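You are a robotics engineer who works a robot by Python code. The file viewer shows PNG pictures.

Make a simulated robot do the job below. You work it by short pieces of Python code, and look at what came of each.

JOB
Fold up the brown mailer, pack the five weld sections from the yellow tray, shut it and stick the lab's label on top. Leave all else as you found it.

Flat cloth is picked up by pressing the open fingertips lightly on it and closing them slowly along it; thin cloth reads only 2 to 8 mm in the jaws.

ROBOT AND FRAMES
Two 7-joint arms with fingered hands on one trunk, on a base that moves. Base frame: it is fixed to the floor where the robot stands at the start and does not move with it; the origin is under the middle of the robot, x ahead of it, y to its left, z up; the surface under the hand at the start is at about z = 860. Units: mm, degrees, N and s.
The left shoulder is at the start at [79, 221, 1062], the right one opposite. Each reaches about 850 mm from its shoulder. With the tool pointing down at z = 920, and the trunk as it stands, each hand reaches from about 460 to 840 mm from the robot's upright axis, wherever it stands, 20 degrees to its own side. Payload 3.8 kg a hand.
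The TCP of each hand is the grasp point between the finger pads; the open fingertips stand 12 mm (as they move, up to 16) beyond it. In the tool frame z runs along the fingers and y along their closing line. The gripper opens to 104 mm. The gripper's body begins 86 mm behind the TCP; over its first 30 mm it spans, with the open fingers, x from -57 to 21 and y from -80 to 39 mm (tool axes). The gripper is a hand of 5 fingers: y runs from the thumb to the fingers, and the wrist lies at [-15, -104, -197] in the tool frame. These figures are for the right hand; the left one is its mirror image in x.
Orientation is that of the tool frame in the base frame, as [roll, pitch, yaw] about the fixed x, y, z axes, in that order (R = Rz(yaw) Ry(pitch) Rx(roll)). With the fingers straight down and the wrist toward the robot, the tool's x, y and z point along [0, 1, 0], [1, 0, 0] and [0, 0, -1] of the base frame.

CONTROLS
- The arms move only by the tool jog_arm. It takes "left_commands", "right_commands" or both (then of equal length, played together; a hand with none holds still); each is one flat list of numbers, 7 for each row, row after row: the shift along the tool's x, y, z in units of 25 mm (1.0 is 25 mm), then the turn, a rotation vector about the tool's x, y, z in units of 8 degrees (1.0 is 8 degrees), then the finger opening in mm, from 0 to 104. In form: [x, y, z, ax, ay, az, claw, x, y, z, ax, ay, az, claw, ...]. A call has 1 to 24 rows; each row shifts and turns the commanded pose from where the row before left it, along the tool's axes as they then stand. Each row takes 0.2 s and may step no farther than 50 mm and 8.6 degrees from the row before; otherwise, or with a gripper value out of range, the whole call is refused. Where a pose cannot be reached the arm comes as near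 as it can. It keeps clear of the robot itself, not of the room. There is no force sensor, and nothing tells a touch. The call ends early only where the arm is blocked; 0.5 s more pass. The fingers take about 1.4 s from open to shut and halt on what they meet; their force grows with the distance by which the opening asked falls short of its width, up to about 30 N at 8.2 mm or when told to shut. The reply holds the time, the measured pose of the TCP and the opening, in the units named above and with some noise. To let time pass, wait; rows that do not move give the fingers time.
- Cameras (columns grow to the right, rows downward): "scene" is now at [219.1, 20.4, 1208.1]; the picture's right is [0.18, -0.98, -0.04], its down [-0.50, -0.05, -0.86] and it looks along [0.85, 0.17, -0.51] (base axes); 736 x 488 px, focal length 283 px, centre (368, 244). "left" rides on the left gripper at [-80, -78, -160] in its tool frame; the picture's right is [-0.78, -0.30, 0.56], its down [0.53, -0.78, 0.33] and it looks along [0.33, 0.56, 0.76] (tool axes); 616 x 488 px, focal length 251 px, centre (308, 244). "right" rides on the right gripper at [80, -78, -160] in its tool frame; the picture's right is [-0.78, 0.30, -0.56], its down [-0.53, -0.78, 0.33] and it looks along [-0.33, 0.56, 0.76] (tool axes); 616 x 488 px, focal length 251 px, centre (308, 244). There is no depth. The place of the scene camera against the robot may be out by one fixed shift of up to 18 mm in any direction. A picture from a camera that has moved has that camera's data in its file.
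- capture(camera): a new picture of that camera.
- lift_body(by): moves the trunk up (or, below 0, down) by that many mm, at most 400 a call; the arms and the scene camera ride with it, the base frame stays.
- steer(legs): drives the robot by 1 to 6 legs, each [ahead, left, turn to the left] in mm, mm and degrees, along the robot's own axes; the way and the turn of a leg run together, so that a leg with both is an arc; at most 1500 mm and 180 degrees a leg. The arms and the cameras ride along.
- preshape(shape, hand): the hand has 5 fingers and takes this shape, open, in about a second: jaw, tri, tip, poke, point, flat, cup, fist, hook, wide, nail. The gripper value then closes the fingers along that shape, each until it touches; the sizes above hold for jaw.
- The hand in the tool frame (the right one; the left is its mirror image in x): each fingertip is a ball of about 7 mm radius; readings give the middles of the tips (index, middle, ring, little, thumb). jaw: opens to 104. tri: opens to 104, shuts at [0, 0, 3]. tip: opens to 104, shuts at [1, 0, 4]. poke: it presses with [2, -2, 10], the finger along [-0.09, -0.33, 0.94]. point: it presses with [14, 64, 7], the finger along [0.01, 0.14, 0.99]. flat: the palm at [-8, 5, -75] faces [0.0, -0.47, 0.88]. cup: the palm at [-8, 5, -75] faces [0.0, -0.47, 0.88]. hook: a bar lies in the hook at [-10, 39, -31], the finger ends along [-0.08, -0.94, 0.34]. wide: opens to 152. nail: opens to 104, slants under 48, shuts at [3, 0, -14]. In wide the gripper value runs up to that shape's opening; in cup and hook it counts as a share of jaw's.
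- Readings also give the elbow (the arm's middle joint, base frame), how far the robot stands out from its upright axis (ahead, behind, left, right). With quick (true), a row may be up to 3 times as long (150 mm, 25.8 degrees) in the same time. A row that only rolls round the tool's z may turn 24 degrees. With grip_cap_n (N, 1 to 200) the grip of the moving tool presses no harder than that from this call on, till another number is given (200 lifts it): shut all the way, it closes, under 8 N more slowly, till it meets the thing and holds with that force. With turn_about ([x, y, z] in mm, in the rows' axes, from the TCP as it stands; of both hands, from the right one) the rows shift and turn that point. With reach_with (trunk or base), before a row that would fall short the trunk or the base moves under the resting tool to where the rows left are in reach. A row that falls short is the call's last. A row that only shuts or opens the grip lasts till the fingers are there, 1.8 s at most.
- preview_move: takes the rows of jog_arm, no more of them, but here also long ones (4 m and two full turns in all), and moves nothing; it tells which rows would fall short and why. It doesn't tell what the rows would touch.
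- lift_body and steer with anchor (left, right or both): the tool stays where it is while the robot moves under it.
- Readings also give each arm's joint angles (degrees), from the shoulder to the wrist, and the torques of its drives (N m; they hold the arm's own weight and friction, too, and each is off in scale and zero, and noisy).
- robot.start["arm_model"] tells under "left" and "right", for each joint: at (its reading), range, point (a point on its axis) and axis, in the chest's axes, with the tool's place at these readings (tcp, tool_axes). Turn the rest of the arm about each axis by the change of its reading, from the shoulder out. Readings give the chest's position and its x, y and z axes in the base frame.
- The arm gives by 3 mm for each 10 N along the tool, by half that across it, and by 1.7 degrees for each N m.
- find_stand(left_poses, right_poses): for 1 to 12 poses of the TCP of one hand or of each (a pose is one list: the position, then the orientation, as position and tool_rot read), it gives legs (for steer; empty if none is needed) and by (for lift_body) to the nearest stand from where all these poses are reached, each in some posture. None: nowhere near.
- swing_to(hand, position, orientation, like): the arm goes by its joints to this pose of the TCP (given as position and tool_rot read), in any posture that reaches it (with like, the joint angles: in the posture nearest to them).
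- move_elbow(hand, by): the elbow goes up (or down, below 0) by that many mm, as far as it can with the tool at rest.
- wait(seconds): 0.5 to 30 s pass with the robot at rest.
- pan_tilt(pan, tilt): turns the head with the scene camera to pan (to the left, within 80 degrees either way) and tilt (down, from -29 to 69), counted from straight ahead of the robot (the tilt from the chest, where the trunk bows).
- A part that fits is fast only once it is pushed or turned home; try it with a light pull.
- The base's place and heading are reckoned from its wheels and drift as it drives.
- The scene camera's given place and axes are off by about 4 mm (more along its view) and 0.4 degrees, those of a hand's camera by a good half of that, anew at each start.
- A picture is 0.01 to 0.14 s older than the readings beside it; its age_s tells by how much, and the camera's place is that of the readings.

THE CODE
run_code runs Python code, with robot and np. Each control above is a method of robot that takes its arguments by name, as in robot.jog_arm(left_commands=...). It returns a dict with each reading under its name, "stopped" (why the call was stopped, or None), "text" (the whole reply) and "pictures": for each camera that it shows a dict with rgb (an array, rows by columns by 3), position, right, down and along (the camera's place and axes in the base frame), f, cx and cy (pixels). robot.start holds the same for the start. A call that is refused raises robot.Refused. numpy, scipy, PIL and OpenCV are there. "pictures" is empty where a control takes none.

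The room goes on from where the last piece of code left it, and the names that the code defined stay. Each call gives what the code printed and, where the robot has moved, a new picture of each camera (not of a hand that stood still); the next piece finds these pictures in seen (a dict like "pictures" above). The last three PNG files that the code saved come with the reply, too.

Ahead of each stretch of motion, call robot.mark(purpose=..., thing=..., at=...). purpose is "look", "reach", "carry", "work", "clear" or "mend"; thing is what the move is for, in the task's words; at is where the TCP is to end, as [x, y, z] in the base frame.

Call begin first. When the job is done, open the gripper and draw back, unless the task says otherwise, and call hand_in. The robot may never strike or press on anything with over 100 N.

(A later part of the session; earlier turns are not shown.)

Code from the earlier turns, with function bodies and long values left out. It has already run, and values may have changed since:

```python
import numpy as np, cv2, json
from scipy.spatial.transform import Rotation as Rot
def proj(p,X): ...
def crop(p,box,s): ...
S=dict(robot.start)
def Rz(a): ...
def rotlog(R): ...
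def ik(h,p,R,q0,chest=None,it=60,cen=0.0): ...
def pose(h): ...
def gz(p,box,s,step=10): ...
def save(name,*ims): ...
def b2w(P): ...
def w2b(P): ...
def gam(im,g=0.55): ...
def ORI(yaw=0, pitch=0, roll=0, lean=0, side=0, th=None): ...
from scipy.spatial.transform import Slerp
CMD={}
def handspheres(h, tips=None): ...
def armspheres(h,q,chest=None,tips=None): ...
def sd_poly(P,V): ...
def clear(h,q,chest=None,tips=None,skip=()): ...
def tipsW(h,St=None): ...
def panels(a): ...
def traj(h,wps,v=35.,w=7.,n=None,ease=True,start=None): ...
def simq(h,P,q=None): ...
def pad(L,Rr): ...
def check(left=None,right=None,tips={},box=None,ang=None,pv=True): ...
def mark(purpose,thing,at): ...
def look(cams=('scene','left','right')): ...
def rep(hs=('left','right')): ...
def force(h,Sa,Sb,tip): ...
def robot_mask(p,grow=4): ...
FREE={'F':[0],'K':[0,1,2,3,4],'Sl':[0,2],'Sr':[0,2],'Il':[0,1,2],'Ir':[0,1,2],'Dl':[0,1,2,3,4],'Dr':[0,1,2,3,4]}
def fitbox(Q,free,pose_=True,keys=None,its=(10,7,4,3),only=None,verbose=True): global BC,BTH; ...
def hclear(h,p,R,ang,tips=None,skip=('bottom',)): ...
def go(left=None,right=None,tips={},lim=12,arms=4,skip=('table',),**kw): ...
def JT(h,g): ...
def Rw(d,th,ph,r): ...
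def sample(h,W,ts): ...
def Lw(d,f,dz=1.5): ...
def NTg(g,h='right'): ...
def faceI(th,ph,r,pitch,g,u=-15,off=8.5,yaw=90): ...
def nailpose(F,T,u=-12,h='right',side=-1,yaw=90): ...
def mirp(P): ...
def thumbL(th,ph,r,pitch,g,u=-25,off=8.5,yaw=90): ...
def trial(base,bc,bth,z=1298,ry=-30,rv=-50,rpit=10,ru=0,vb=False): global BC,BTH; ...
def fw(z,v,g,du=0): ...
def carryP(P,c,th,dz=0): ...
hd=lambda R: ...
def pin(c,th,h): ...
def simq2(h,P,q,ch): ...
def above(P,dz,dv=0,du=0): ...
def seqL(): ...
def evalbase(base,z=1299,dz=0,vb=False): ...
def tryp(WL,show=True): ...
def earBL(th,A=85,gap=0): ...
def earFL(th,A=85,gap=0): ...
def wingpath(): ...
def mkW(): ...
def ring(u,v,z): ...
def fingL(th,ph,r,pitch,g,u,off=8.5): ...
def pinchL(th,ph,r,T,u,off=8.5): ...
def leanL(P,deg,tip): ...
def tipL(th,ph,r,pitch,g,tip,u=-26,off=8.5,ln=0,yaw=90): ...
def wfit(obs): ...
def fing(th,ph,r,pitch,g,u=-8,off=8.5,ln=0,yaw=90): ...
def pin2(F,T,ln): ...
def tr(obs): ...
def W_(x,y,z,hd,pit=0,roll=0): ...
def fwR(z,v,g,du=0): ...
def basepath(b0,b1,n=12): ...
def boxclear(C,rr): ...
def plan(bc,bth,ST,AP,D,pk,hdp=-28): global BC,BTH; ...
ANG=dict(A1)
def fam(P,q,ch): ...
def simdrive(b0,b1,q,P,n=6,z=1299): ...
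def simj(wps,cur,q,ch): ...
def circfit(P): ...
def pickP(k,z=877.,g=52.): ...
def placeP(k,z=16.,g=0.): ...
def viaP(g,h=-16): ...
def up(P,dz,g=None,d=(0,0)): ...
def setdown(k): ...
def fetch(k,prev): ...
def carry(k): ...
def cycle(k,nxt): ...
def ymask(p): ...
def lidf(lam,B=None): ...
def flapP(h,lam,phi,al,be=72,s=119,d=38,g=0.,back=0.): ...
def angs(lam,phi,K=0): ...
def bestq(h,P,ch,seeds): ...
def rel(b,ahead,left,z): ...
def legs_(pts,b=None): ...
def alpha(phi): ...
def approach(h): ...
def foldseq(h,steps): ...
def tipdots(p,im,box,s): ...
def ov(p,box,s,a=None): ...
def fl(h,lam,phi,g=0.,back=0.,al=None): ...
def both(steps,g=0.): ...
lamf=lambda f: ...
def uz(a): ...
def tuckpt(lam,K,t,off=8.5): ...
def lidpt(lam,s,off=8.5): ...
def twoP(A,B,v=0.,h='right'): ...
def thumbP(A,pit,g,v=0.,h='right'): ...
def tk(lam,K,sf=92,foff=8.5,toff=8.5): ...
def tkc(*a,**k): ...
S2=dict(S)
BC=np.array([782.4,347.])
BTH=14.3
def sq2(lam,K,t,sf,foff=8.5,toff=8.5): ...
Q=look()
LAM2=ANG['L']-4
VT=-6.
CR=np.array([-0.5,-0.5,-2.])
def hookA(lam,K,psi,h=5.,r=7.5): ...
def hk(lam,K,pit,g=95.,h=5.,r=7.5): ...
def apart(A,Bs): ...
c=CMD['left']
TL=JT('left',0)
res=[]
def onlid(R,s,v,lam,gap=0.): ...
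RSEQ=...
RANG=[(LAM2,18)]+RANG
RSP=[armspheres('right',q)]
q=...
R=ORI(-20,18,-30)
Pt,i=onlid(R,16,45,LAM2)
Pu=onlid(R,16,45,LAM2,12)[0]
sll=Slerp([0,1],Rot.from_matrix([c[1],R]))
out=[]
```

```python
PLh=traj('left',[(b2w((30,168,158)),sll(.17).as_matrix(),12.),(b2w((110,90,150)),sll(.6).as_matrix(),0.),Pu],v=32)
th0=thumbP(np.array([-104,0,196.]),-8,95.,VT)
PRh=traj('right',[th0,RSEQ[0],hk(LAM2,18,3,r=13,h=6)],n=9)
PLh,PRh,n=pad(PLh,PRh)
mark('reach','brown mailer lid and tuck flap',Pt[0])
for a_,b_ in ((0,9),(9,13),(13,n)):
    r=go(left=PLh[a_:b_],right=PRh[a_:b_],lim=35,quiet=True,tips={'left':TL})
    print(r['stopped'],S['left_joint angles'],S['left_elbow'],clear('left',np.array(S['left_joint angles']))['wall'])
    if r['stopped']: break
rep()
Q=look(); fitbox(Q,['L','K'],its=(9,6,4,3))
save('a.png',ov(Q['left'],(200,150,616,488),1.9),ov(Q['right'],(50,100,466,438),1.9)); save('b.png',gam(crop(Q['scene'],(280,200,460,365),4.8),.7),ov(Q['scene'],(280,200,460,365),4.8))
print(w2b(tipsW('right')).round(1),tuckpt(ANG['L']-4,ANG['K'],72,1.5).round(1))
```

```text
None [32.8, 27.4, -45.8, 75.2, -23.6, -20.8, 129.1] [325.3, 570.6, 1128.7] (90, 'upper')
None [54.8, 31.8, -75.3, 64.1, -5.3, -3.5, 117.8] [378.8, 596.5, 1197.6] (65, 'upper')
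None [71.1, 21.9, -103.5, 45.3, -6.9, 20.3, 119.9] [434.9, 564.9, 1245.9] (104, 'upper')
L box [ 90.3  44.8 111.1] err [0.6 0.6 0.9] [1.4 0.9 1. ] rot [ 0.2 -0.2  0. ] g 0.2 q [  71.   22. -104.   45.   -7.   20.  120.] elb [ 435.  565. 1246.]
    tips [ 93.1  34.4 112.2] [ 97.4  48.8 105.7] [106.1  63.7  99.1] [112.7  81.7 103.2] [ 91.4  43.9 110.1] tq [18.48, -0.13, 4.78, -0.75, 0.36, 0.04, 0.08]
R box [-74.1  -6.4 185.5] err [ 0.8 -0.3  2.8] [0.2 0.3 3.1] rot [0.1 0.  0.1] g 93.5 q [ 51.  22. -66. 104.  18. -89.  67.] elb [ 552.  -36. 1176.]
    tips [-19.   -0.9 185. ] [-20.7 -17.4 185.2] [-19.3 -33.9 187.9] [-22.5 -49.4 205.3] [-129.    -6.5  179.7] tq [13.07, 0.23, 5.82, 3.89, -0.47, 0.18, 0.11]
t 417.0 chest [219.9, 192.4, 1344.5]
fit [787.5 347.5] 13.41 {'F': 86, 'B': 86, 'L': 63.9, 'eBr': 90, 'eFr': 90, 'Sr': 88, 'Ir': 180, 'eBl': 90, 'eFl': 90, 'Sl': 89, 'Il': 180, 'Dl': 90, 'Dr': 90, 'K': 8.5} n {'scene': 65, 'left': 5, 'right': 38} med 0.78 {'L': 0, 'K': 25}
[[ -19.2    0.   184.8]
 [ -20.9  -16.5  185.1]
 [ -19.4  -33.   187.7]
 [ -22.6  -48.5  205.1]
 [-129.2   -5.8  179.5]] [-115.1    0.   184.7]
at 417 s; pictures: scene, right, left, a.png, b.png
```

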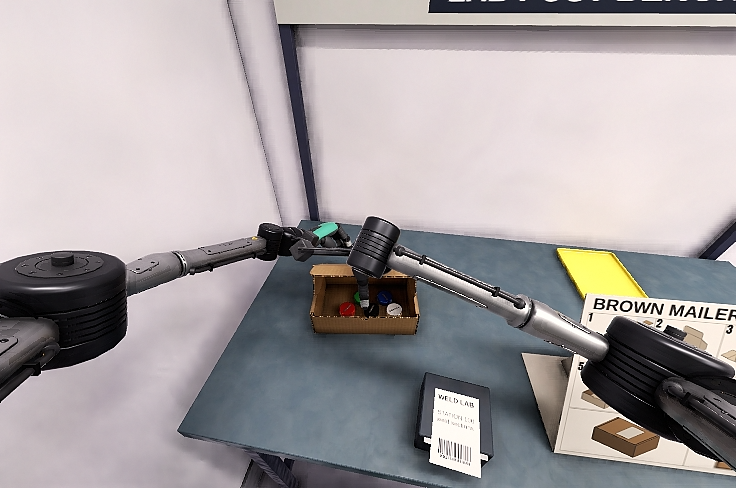

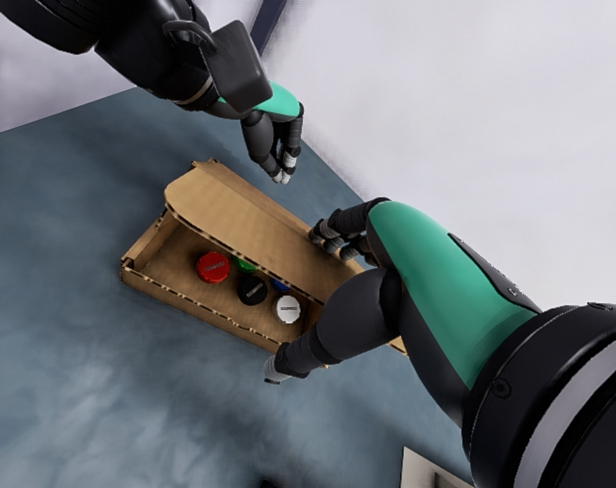

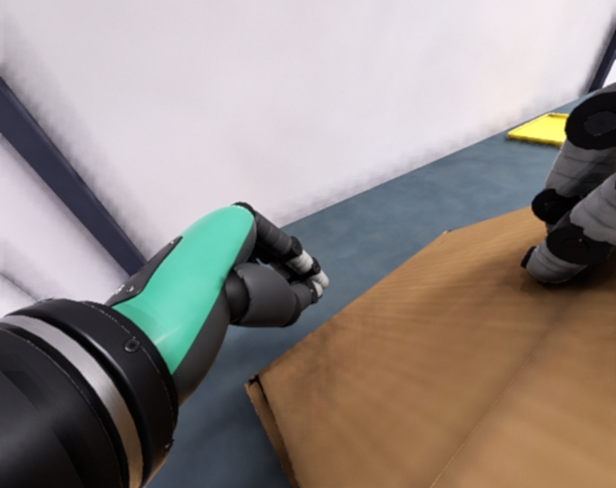

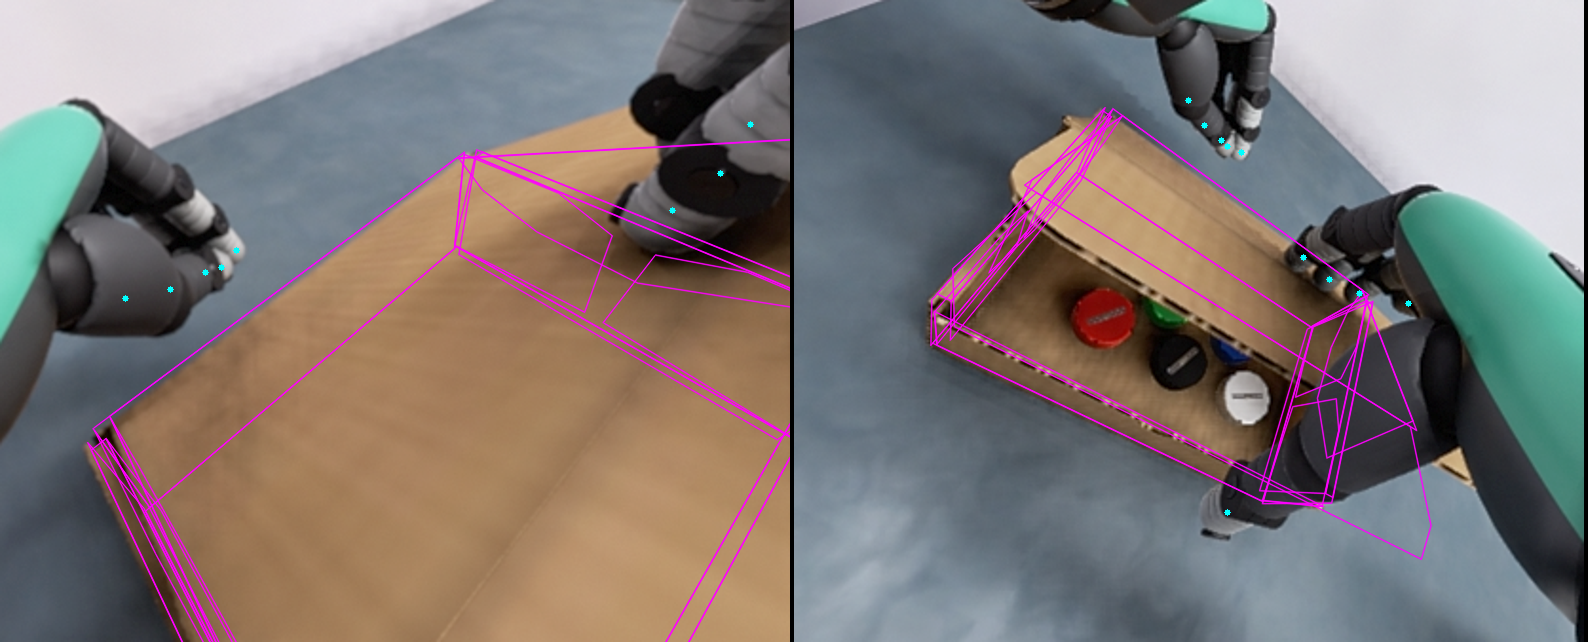

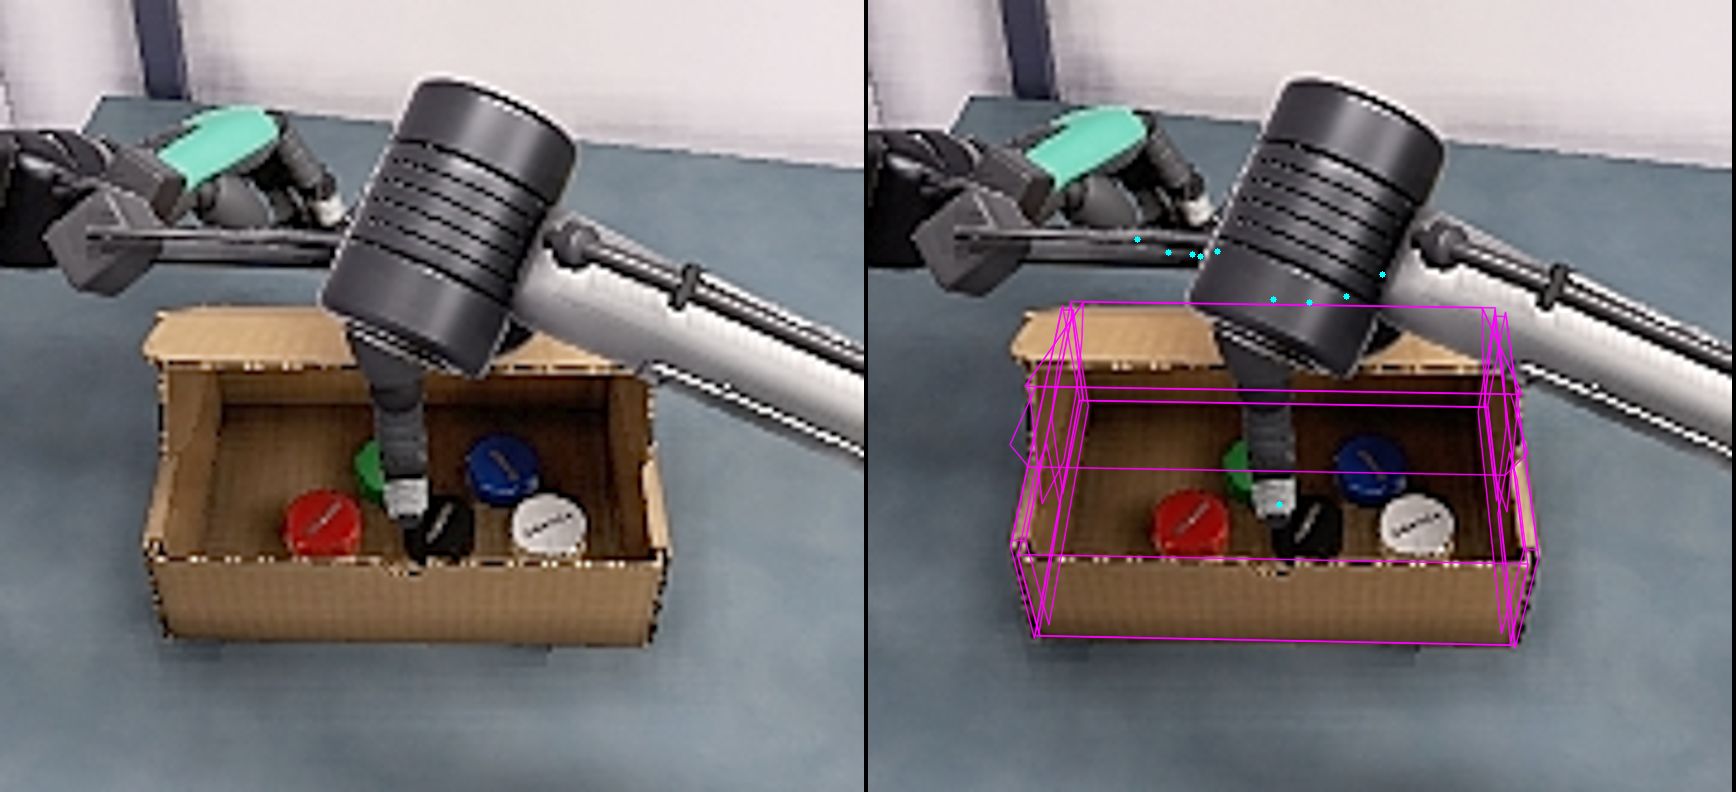

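```python
QF4=Q; BC=np.array([786.6,348.2]); BTH=13.5; ANG.update(L=50,K=12)
fitbox(Q,['L','K'],its=(14,10,6,4,3))
save('a.png',ov(Q['left'],(200,150,616,488),1.9),ov(Q['right'],(50,100,466,438),1.9)); save('b.png',gam(crop(Q['scene'],(280,200,460,365),4.8),.7),ov(Q['scene'],(280,200,460,365),4.8))
lam=ANG['L']-4; T=w2b(tipsW('right')); H,es,n_=lidf(lam)
print('fingers s,off',[(round((t-H)@es,1),round(-(t-H)@n_,1)) for t in T[:4]],'tip',tuckpt(lam,ANG['K'],72,1.5).round(1),'crease',tuckpt(lam,0,0,0).round(1))
print(hclear('right',*pose('right')[:2],ANG),force('right',S,S2,np.zeros(3))[0].round(1))
```

```text
fit [786.9 347.9] 13.26 {'F': 86, 'B': 86, 'L': 52.3, 'eBr': 90, 'eFr': 90, 'Sr': 88, 'Ir': 180, 'eBl': 90, 'eFl': 90, 'Sl': 89, 'Il': 180, 'Dl': 90, 'Dr': 90, 'K': 10.8} n {'scene': 87, 'left': 3, 'right': 45} med 0.71 {'L': 0, 'K': 37}
fingers s,off [(np.float64(147.6), np.float64(9.8)), (np.float64(149.0), np.float64(8.9)), (np.float64(149.7), np.float64(11.9)), (np.float64(163.6), np.float64(22.8))] tip [-91.4   0.  220.4] crease [-30.4   0.  182.1]
{'L': (2, 'f1'), 'K': (3, 'f1')} [1.5 0.4 1.5]
at 417 s; pictures: a.png, b.png
```

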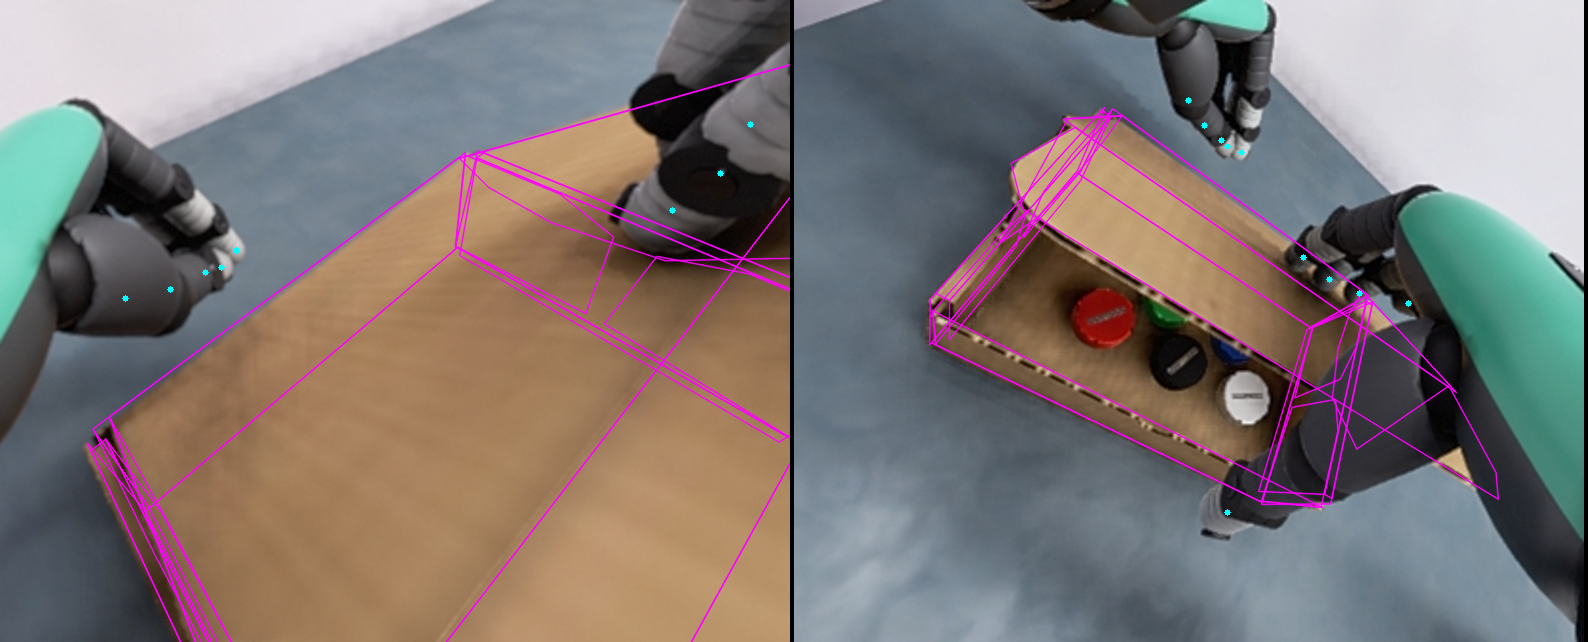

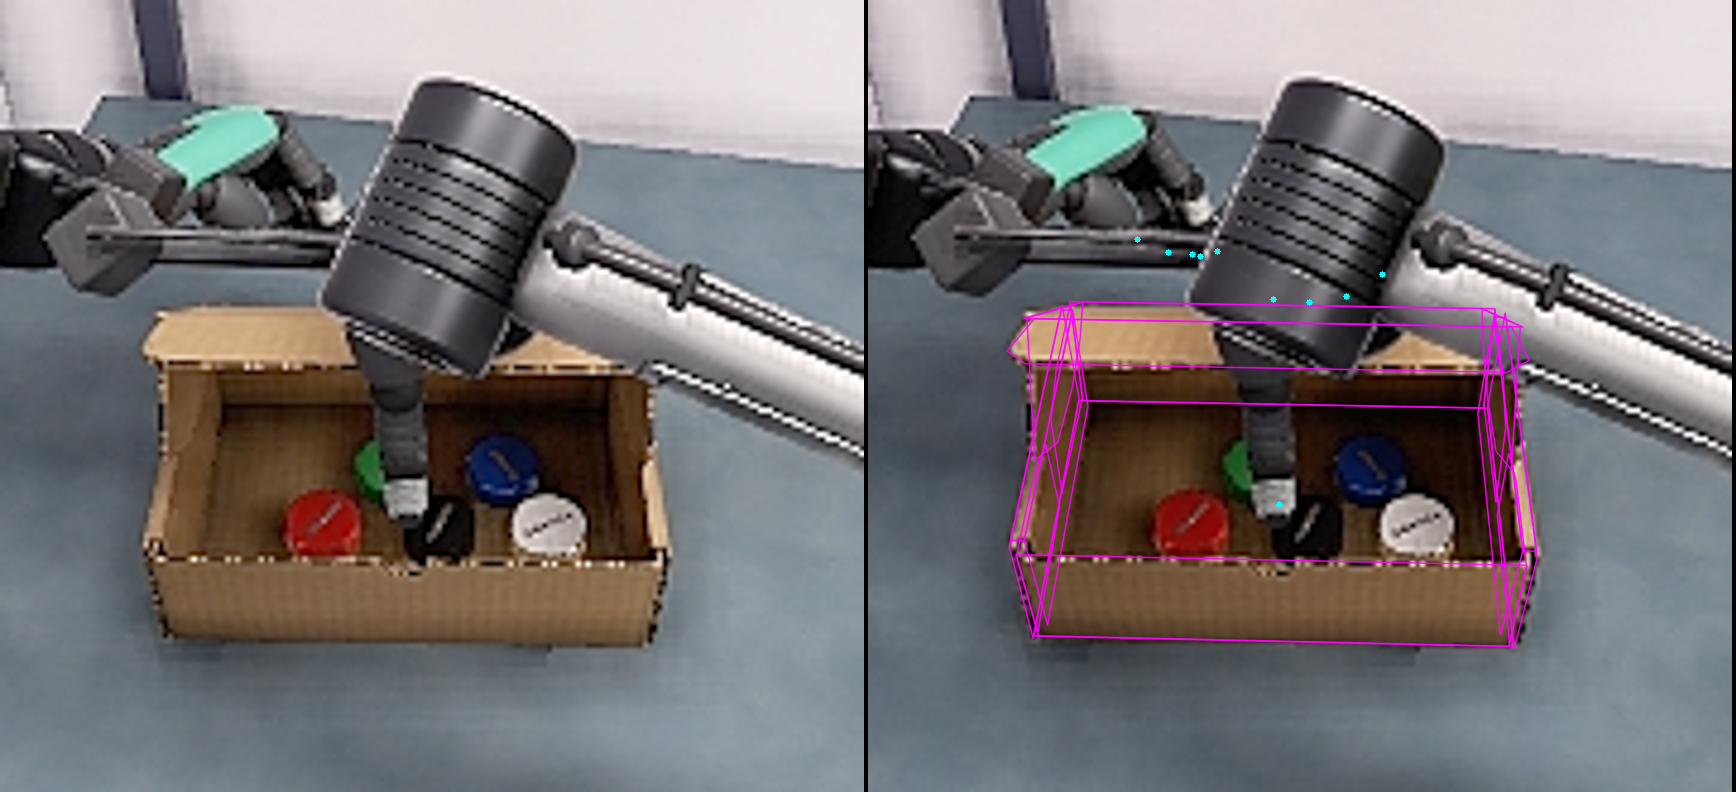

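```python
LAM3=48.3; CR=np.array([-0.5,-0.3,-2.5])
def hk2(lam,K,sf,h=7.,r=7.5,foff=9.):
    psi=35.
    for _ in range(4):
        P=twoP(hookA(lam,K,psi,h,r),lidpt(lam,sf,foff),VT); pit=np.degrees(np.arcsin((Rz(-BTH)@P[1])[0,2])); psi=np.degrees(np.arctan2(P[2]/2-12,90))-pit
    return (P[0]+CR,P[1],P[2])
pitof=lambda P:round(np.degrees(np.arcsin((Rz(-BTH)@P[1])[0,2])),1)
SEQ=[(LAM3,11,hk2(LAM3,11,142,r=14)),(LAM3,11,hk2(LAM3,11,142)),(49,25,hk2(49,25,140,foff=14)),(50,42,hk2(50,42,137,foff=16)),(51,60,hk2(51,60,128,foff=15)),(52,76,hk2(52,76,112,h=4,foff=11)),(53,88,sq2(53,88,68,100,toff=9)),(54,100,sq2(54,100,55,95))]
Pt,i=onlid(R,17,45,49,-1.5); ql=ik('left',Pt[0],R,np.array(S['left_joint angles']))[0]; AL=armspheres('left',ql,tips=TL)
C,rr,nn=handspheres('left',TL); A=w2b(C@R.T+Pt[0]); d=sd_poly(A,panels(angs(48,90))['L'])-rr; print('left on lid',i,[(nn[j],round(d[j],1),A[j].round().tolist()) for j in np.argsort(d)[:6]])
q=np.array(S['right_joint angles'])
for lam,K,P in SEQ:
    q,e,a,pts=ik('right',P[0],P[1],q); T=JT('right',P[2])
    print(lam,K,'g',round(P[2]),'pit',pitof(P),q.round(),round(e),w2b(T@P[1].T+P[0]-CR)[[0,4]].round().tolist(),{k:v for k,v in hclear('right',P[0]-CR,P[1],angs(lam,90,K),tips=T).items() if v[0]<20},'apart',round(apart(AL,[armspheres('right',q,tips=T)])))
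```

```text
left on lid 4 [('thumb', np.float64(-0.3), [77.0, 45.0, 96.0]), ('thumb', np.float64(1.2), [72.0, 52.0, 104.0]), ('thumb', np.float64(2.2), [67.0, 60.0, 112.0]), ('thumb', np.float64(6.7), [62.0, 69.0, 122.0]), ('thumb', np.float64(10.6), [59.0, 77.0, 133.0]), ('f1', np.float64(10.9), [95.0, 48.0, 94.0])]
48.3 11 g 87 pit -24.8 [ 60.  11. -57.  77.  44. -99.  52.] 0 [[-15.0, 0.0, 180.0], [-106.0, -6.0, 225.0]] {'L': (2, 'f0'), 'K': (8, 'thumb')} apart 69
48.3 11 g 80 pit -23.3 [ 60.  11. -57.  78.  43. -98.  52.] 0 [[-15.0, -0.0, 180.0], [-102.0, -6.0, 220.0]] {'L': (2, 'f0'), 'K': (3, 'thumb')} apart 69
49 25 g 85 pit -9.0 [ 56.  18. -62.  93.  32. -92.  60.] 0 [[-12.0, -0.0, 182.0], [-110.0, -6.0, 199.0]] {'L': (7, 'f1'), 'K': (3, 'thumb')} apart 65
50 42 g 90 pit 4.7 [ 52.  22. -67. 102.  17. -86.  68.] 0 [[-10.0, -0.0, 180.0], [-115.0, -6.0, 173.0]] {'L': (9, 'f1'), 'K': (3, 'thumb')} apart 63
51 60 g 94 pit 14.5 [ 49.  24. -72. 104.   4. -81.  74.] 0 [[-5.0, 0.0, 172.0], [-111.0, -6.0, 146.0]] {'L': (8, 'f0'), 'K': (3, 'thumb')} apart 65
52 76 g 95 pit 16.3 [ 48.  24. -74. 101.   0. -78.  76.] 0 [[3.0, -0.0, 157.0], [-102.0, -6.0, 128.0]] {'L': (4, 'f0'), 'K': (2, 'thumb')} apart 68
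53 88 g 86 pit 13.2 [ 49.  22. -73.  97.   5. -77.  74.] 0 [[10.0, 0.0, 146.0], [-88.0, -6.0, 125.0]] {'L': (2, 'f0'), 'K': (2, 'thumb')} apart 68
54 100 g 72 pit 12.8 [ 49.  22. -72.  95.   5. -75.  73.] 0 [[13.0, 0.0, 142.0], [-72.0, -6.0, 124.0]] {'L': (2, 'f0'), 'K': (2, 'thumb')} apart 68
at 417 s; pictures: none, as the robot has not moved
```

```python
Pt=(Pt[0]+np.array([-.5,-.5,-1.]),Pt[1],0.)
PRh=traj('right',[SEQ[0][2],SEQ[1][2]],w=5)
PLh=traj('left',[Pt],n=len(PRh))
S4=dict(S)
mark('reach','brown mailer tuck flap',PRh[-1][0])
r=go(left=PLh,right=PRh,tips={'left':TL})
Q=look(); fitbox(Q,['L','K'],its=(9,6,4,3))
def shots(Q):
    save('a.png',ov(Q['left'],(200,150,616,488),1.9),ov(Q['right'],(50,100,466,438),1.9)); save('b.png',gam(crop(Q['scene'],(280,200,460,365),4.8),.7),ov(Q['scene'],(280,200,460,365),4.8))
    lam=ANG['L']+ANG['B']-90; H,es,n_=lidf(lam); ek,nk=uz(lam+ANG['K']); Cc=H+es*154.5
    T=w2b(tipsW('right')); print('lam',round(lam,1),'R fingers s,off',[(round((t-H)@es,1),round(-(t-H)@n_,1)) for t in T[:2]],'thumb t,n',round((T[4]-Cc)@ek,1),round((T[4]-Cc)@nk,1),'tip',tuckpt(lam,ANG['K'],72,1.5).round(1))
    t=w2b(tipsW('left'))[4]; print('L thumb s,off',round((t-H)@es,1),round(-(t-H)@n_,1),'F right',force('right',S,S2,np.zeros(3))[0].round(1),'F left',force('left',S,S4,np.zeros(3))[0].round(1))
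shots(Q)
```

```text
L box [ 83.2  45.2 101.7] err [0.  1.  1.9] [0.4 1.9 2.1] rot [ 0.2 -0.2  0.1] g 0.2 q [  68.   22. -100.   46.  -11.   20.  121.] elb [ 431.  562. 1238.]
    tips [ 86.1  34.8 102.9] [90.3 49.2 96.3] [98.9 64.2 89.7] [105.4  82.3  93.8] [ 84.4  44.3 100.8] tq [17.58, -0.86, 4.96, -0.96, 0.42, 0.21, -0.01]
R box [-59.2  -5.2 205.7] err [-1.6  0.7  4.9] [-2.2  1.3  6. ] rot [ 0.  -0.3  0. ] g 75.6 q [ 60.  12. -57.  79.  43. -98.  52.] elb [ 574.   21. 1214.]
    tips [-24.6   1.3 185.8] [-20.6 -16.4 185.3] [-16.9 -33.3 187.2] [-13.3 -48.2 200.7] [-93.   -5.2 214.4] tq [14.42, 0.68, 4.31, 2.86, -0.33, 0.17, 0.14]
t 418.9 chest [217.8, 192.9, 1344.9]
fit [792.9 348.2] 13.45 {'F': 86, 'B': 86, 'L': 52.0, 'eBr': 90, 'eFr': 90, 'Sr': 88, 'Ir': 180, 'eBl': 90, 'eFl': 90, 'Sl': 89, 'Il': 180, 'Dl': 90, 'Dr': 90, 'K': 12.8} n {'scene': 157, 'left': 0, 'right': 0} med 0.69 {'L': 0, 'K': 43}
lam 48.0 R fingers s,off [(np.float64(156.5), np.float64(1.7)), (np.float64(153.2), np.float64(4.0))] thumb t,n 75.2 -6.3 tip [-92.    0.  219.1]
L thumb s,off 19.2 11.5 F right [ 1.7 -0.3  5. ] F left [0.6 0.3 0.1]
at 419 s; pictures: scene, right, left, a.png, b.png
```

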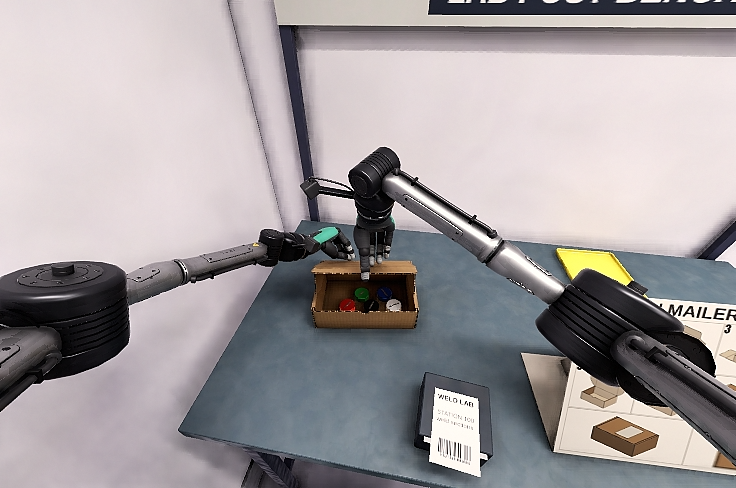

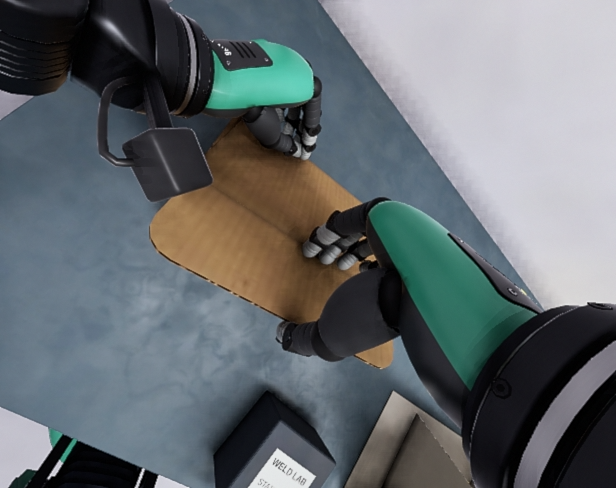

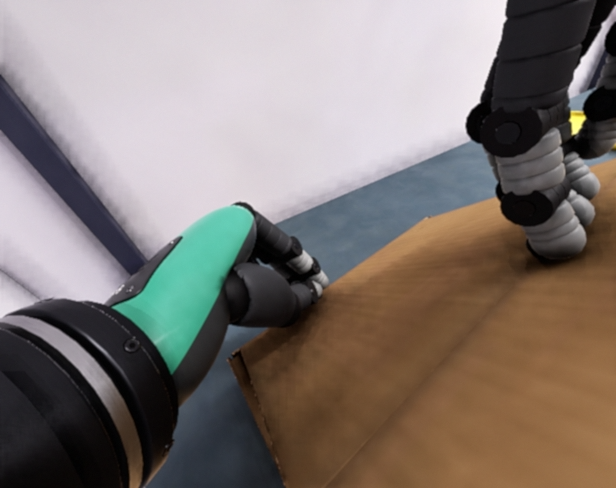

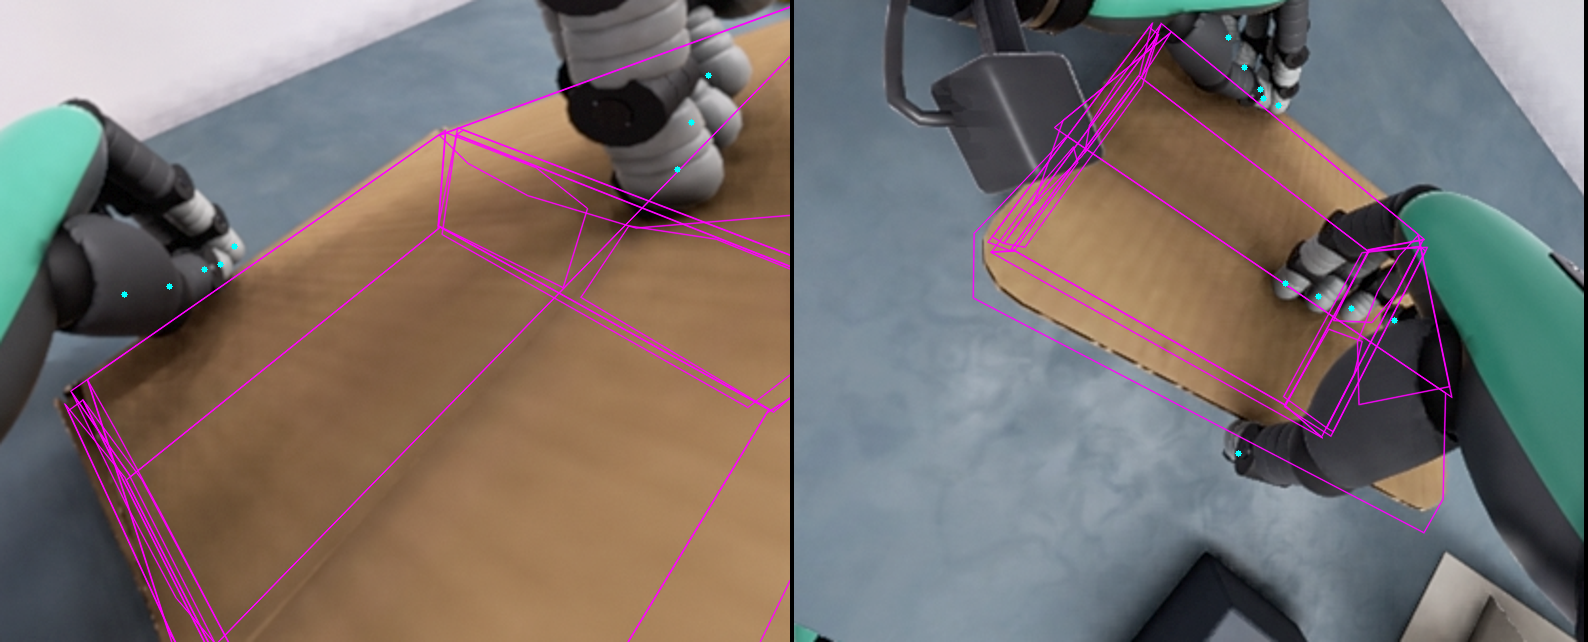

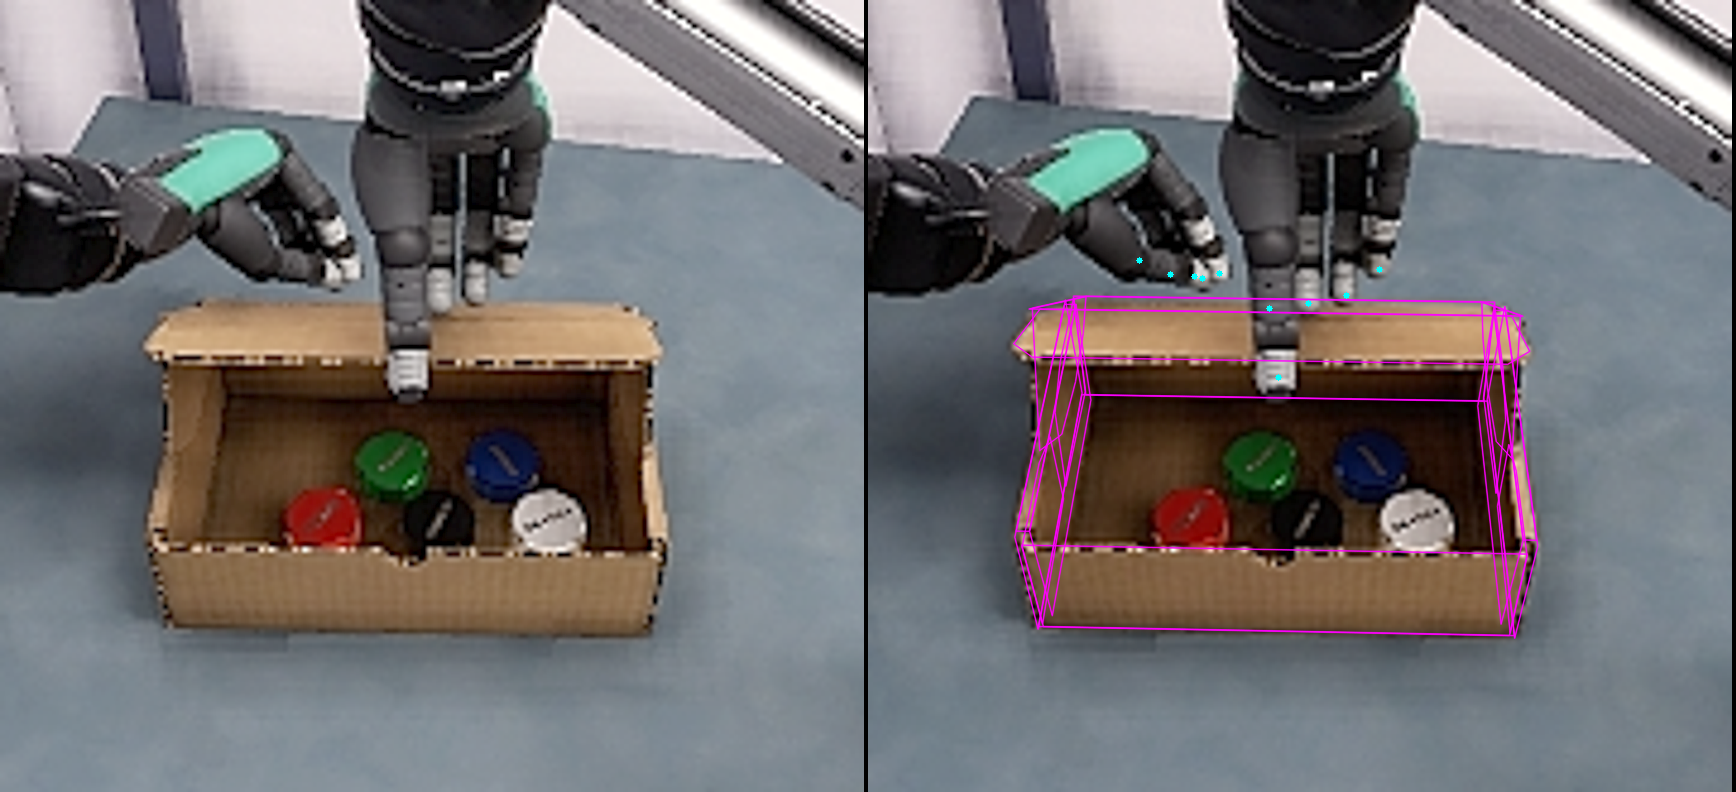

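```python
print(S['right_fingertips'],S['right_grip_width'],CMD['right'][2]); print(S['left_fingertips'])
print({k:robot_mask(Q[k]).mean() for k in Q})
def robot_mask(p,grow=4):
    H,W=p['rgb'].shape[:2]; m=np.zeros((H,W),np.uint8)
    for h in('left','right'):
        C,r,n=armspheres(h,np.array(S[h+'_joint angles']))
        for c,rr,nn in zip(C,r,n):
            v=c-p['position']; d=np.linalg.norm(v)
            if d<=rr+grow+2 or (nn=='cam' and d<60): continue
            a=np.arcsin((rr+grow)/d); w=v/d; e1=np.cross(w,[.3,.5,.8]); e1/=np.linalg.norm(e1); e2=np.cross(w,e1)
            t=np.linspace(0,2*np.pi,20)[:,None]; D=w*np.cos(a)+np.sin(a)*(np.cos(t)*e1+np.sin(t)*e2)
            if (D@p['along']).min()<.08: continue
            cv2.fillConvexPoly(m,proj(p,p['position']+D*100).astype(np.int32),1)
    return m
print({k:robot_mask(Q[k]).mean() for k in Q})
FREE['L']=[]; 
for keys in (['right'],['scene'],None):
    BC=np.array([793.,348.2]); BTH=13.45; ANG.update(L=53,K=12); fitbox(Q,['L','K'],keys=keys,its=(16,12,8,5,3))
shots(Q)
```

```text
[[6.5, 39.6, 4.8], [-11.2, 43.5, 3.7], [-28.1, 46.2, 0.5], [-43.0, 44.2, -13.3], [0.0, -34.5, 5.2]] 75.6 80.16548745714944
[[-7.3, 6.3, 5.1], [8.7, 3.4, 2.8], [27.0, 4.2, 0.7], [41.8, 5.5, -12.2], [0.2, 1.0, 1.4]]
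{'scene': np.float64(0.23561954294369208), 'left': np.float64(0.30590004258037046), 'right': np.float64(0.36076551522248246)}
{'scene': np.float64(0.23561954294369208), 'left': np.float64(0.30590004258037046), 'right': np.float64(0.36076551522248246)}
fit [794.3 349.4] 14.05 {'F': 86, 'B': 86, 'L': 47.0, 'eBr': 90, 'eFr': 90, 'Sr': 88, 'Ir': 180, 'eBl': 90, 'eFl': 90, 'Sl': 89, 'Il': 180, 'Dl': 90, 'Dr': 90, 'K': 28.0} n {'right': 19} med 0.29 {'L': 0, 'K': 19}
fit [793.3 348.3] 13.4 {'F': 86, 'B': 86, 'L': 52.1, 'eBr': 90, 'eFr': 90, 'Sr': 88, 'Ir': 180, 'eBl': 90, 'eFl': 90, 'Sl': 89, 'Il': 180, 'Dl': 90, 'Dr': 90, 'K': 12.3} n {'scene': 157} med 0.73 {'L': 0, 'K': 43}
fit [793.7 348.6] 13.4 {'F': 86, 'B': 86, 'L': 46.5, 'eBr': 90, 'eFr': 90, 'Sr': 88, 'Ir': 180, 'eBl': 90, 'eFl': 90, 'Sl': 89, 'Il': 180, 'Dl': 90, 'Dr': 90, 'K': 31.0} n {'scene': 133, 'left': 2, 'right': 19} med 0.71 {'L': 0, 'K': 53}
lam 42.5 R fingers s,off [(np.float64(156.5), np.float64(-13.9)), (np.float64(153.4), np.float64(-11.3))] thumb t,n 82.6 -2.9 tip [-88.    0.  215.1]
L thumb s,off 20.8 8.9 F right [ 1.7 -0.3  5. ] F left [0.6 0.3 0.1]
at 419 s; pictures: a.png, b.png
```

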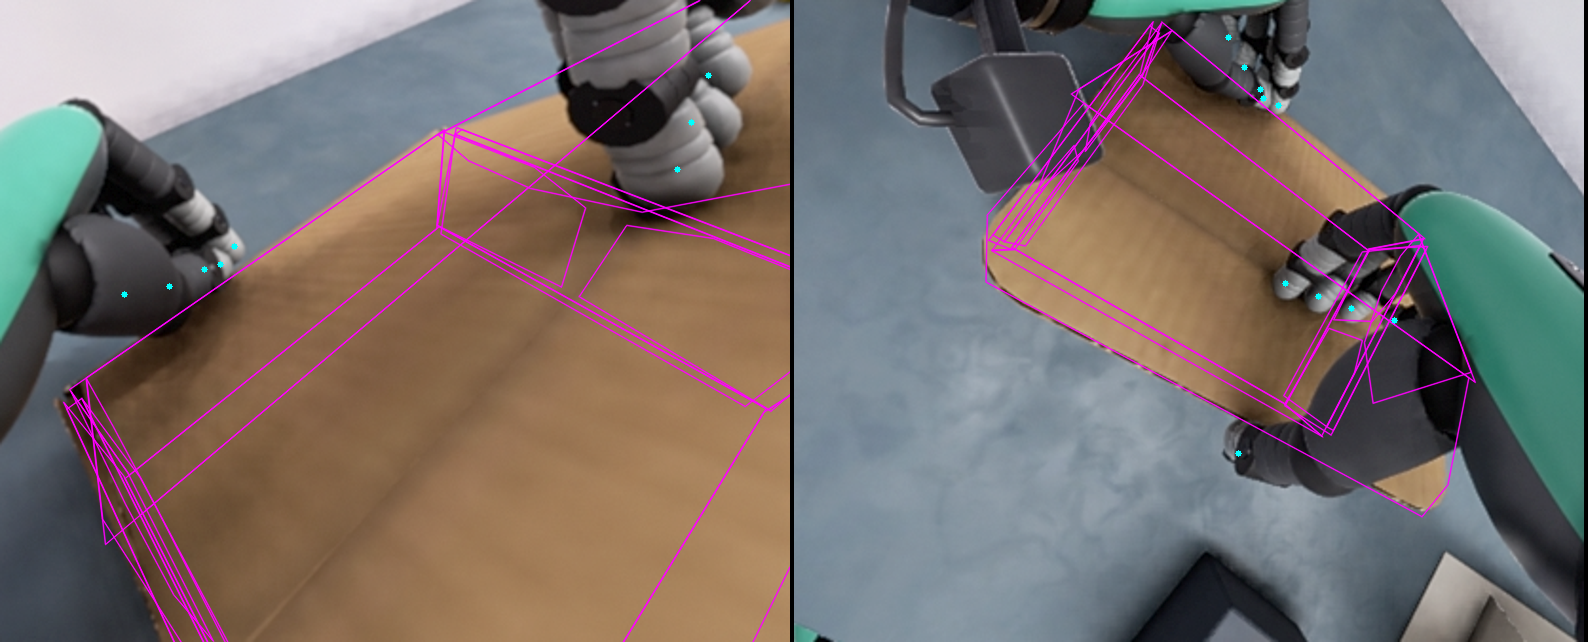

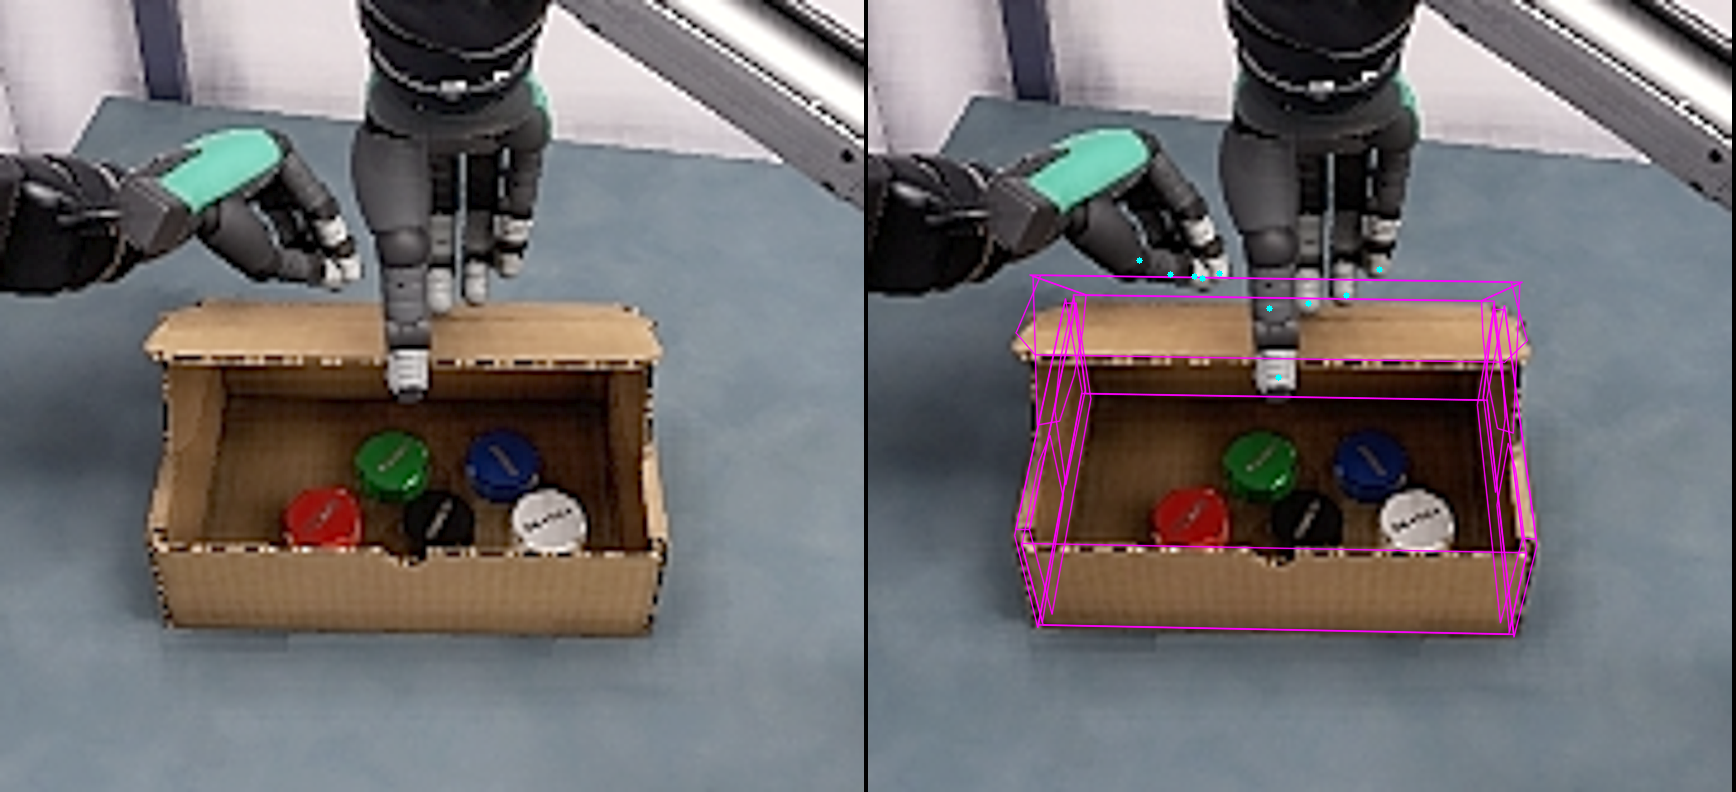

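```python
save('a.png',gam(gz(Q['right'],(130,100,410,390),3.6,20),.8)); save('b.png',gam(gz(Q['left'],(220,190,616,488),2.8,20),.7)); save('c.png',gam(gz(Q['scene'],(300,245,430,340),8,10),.8))
```

```text
at 419 s; pictures: a.png, b.png, c.png
```

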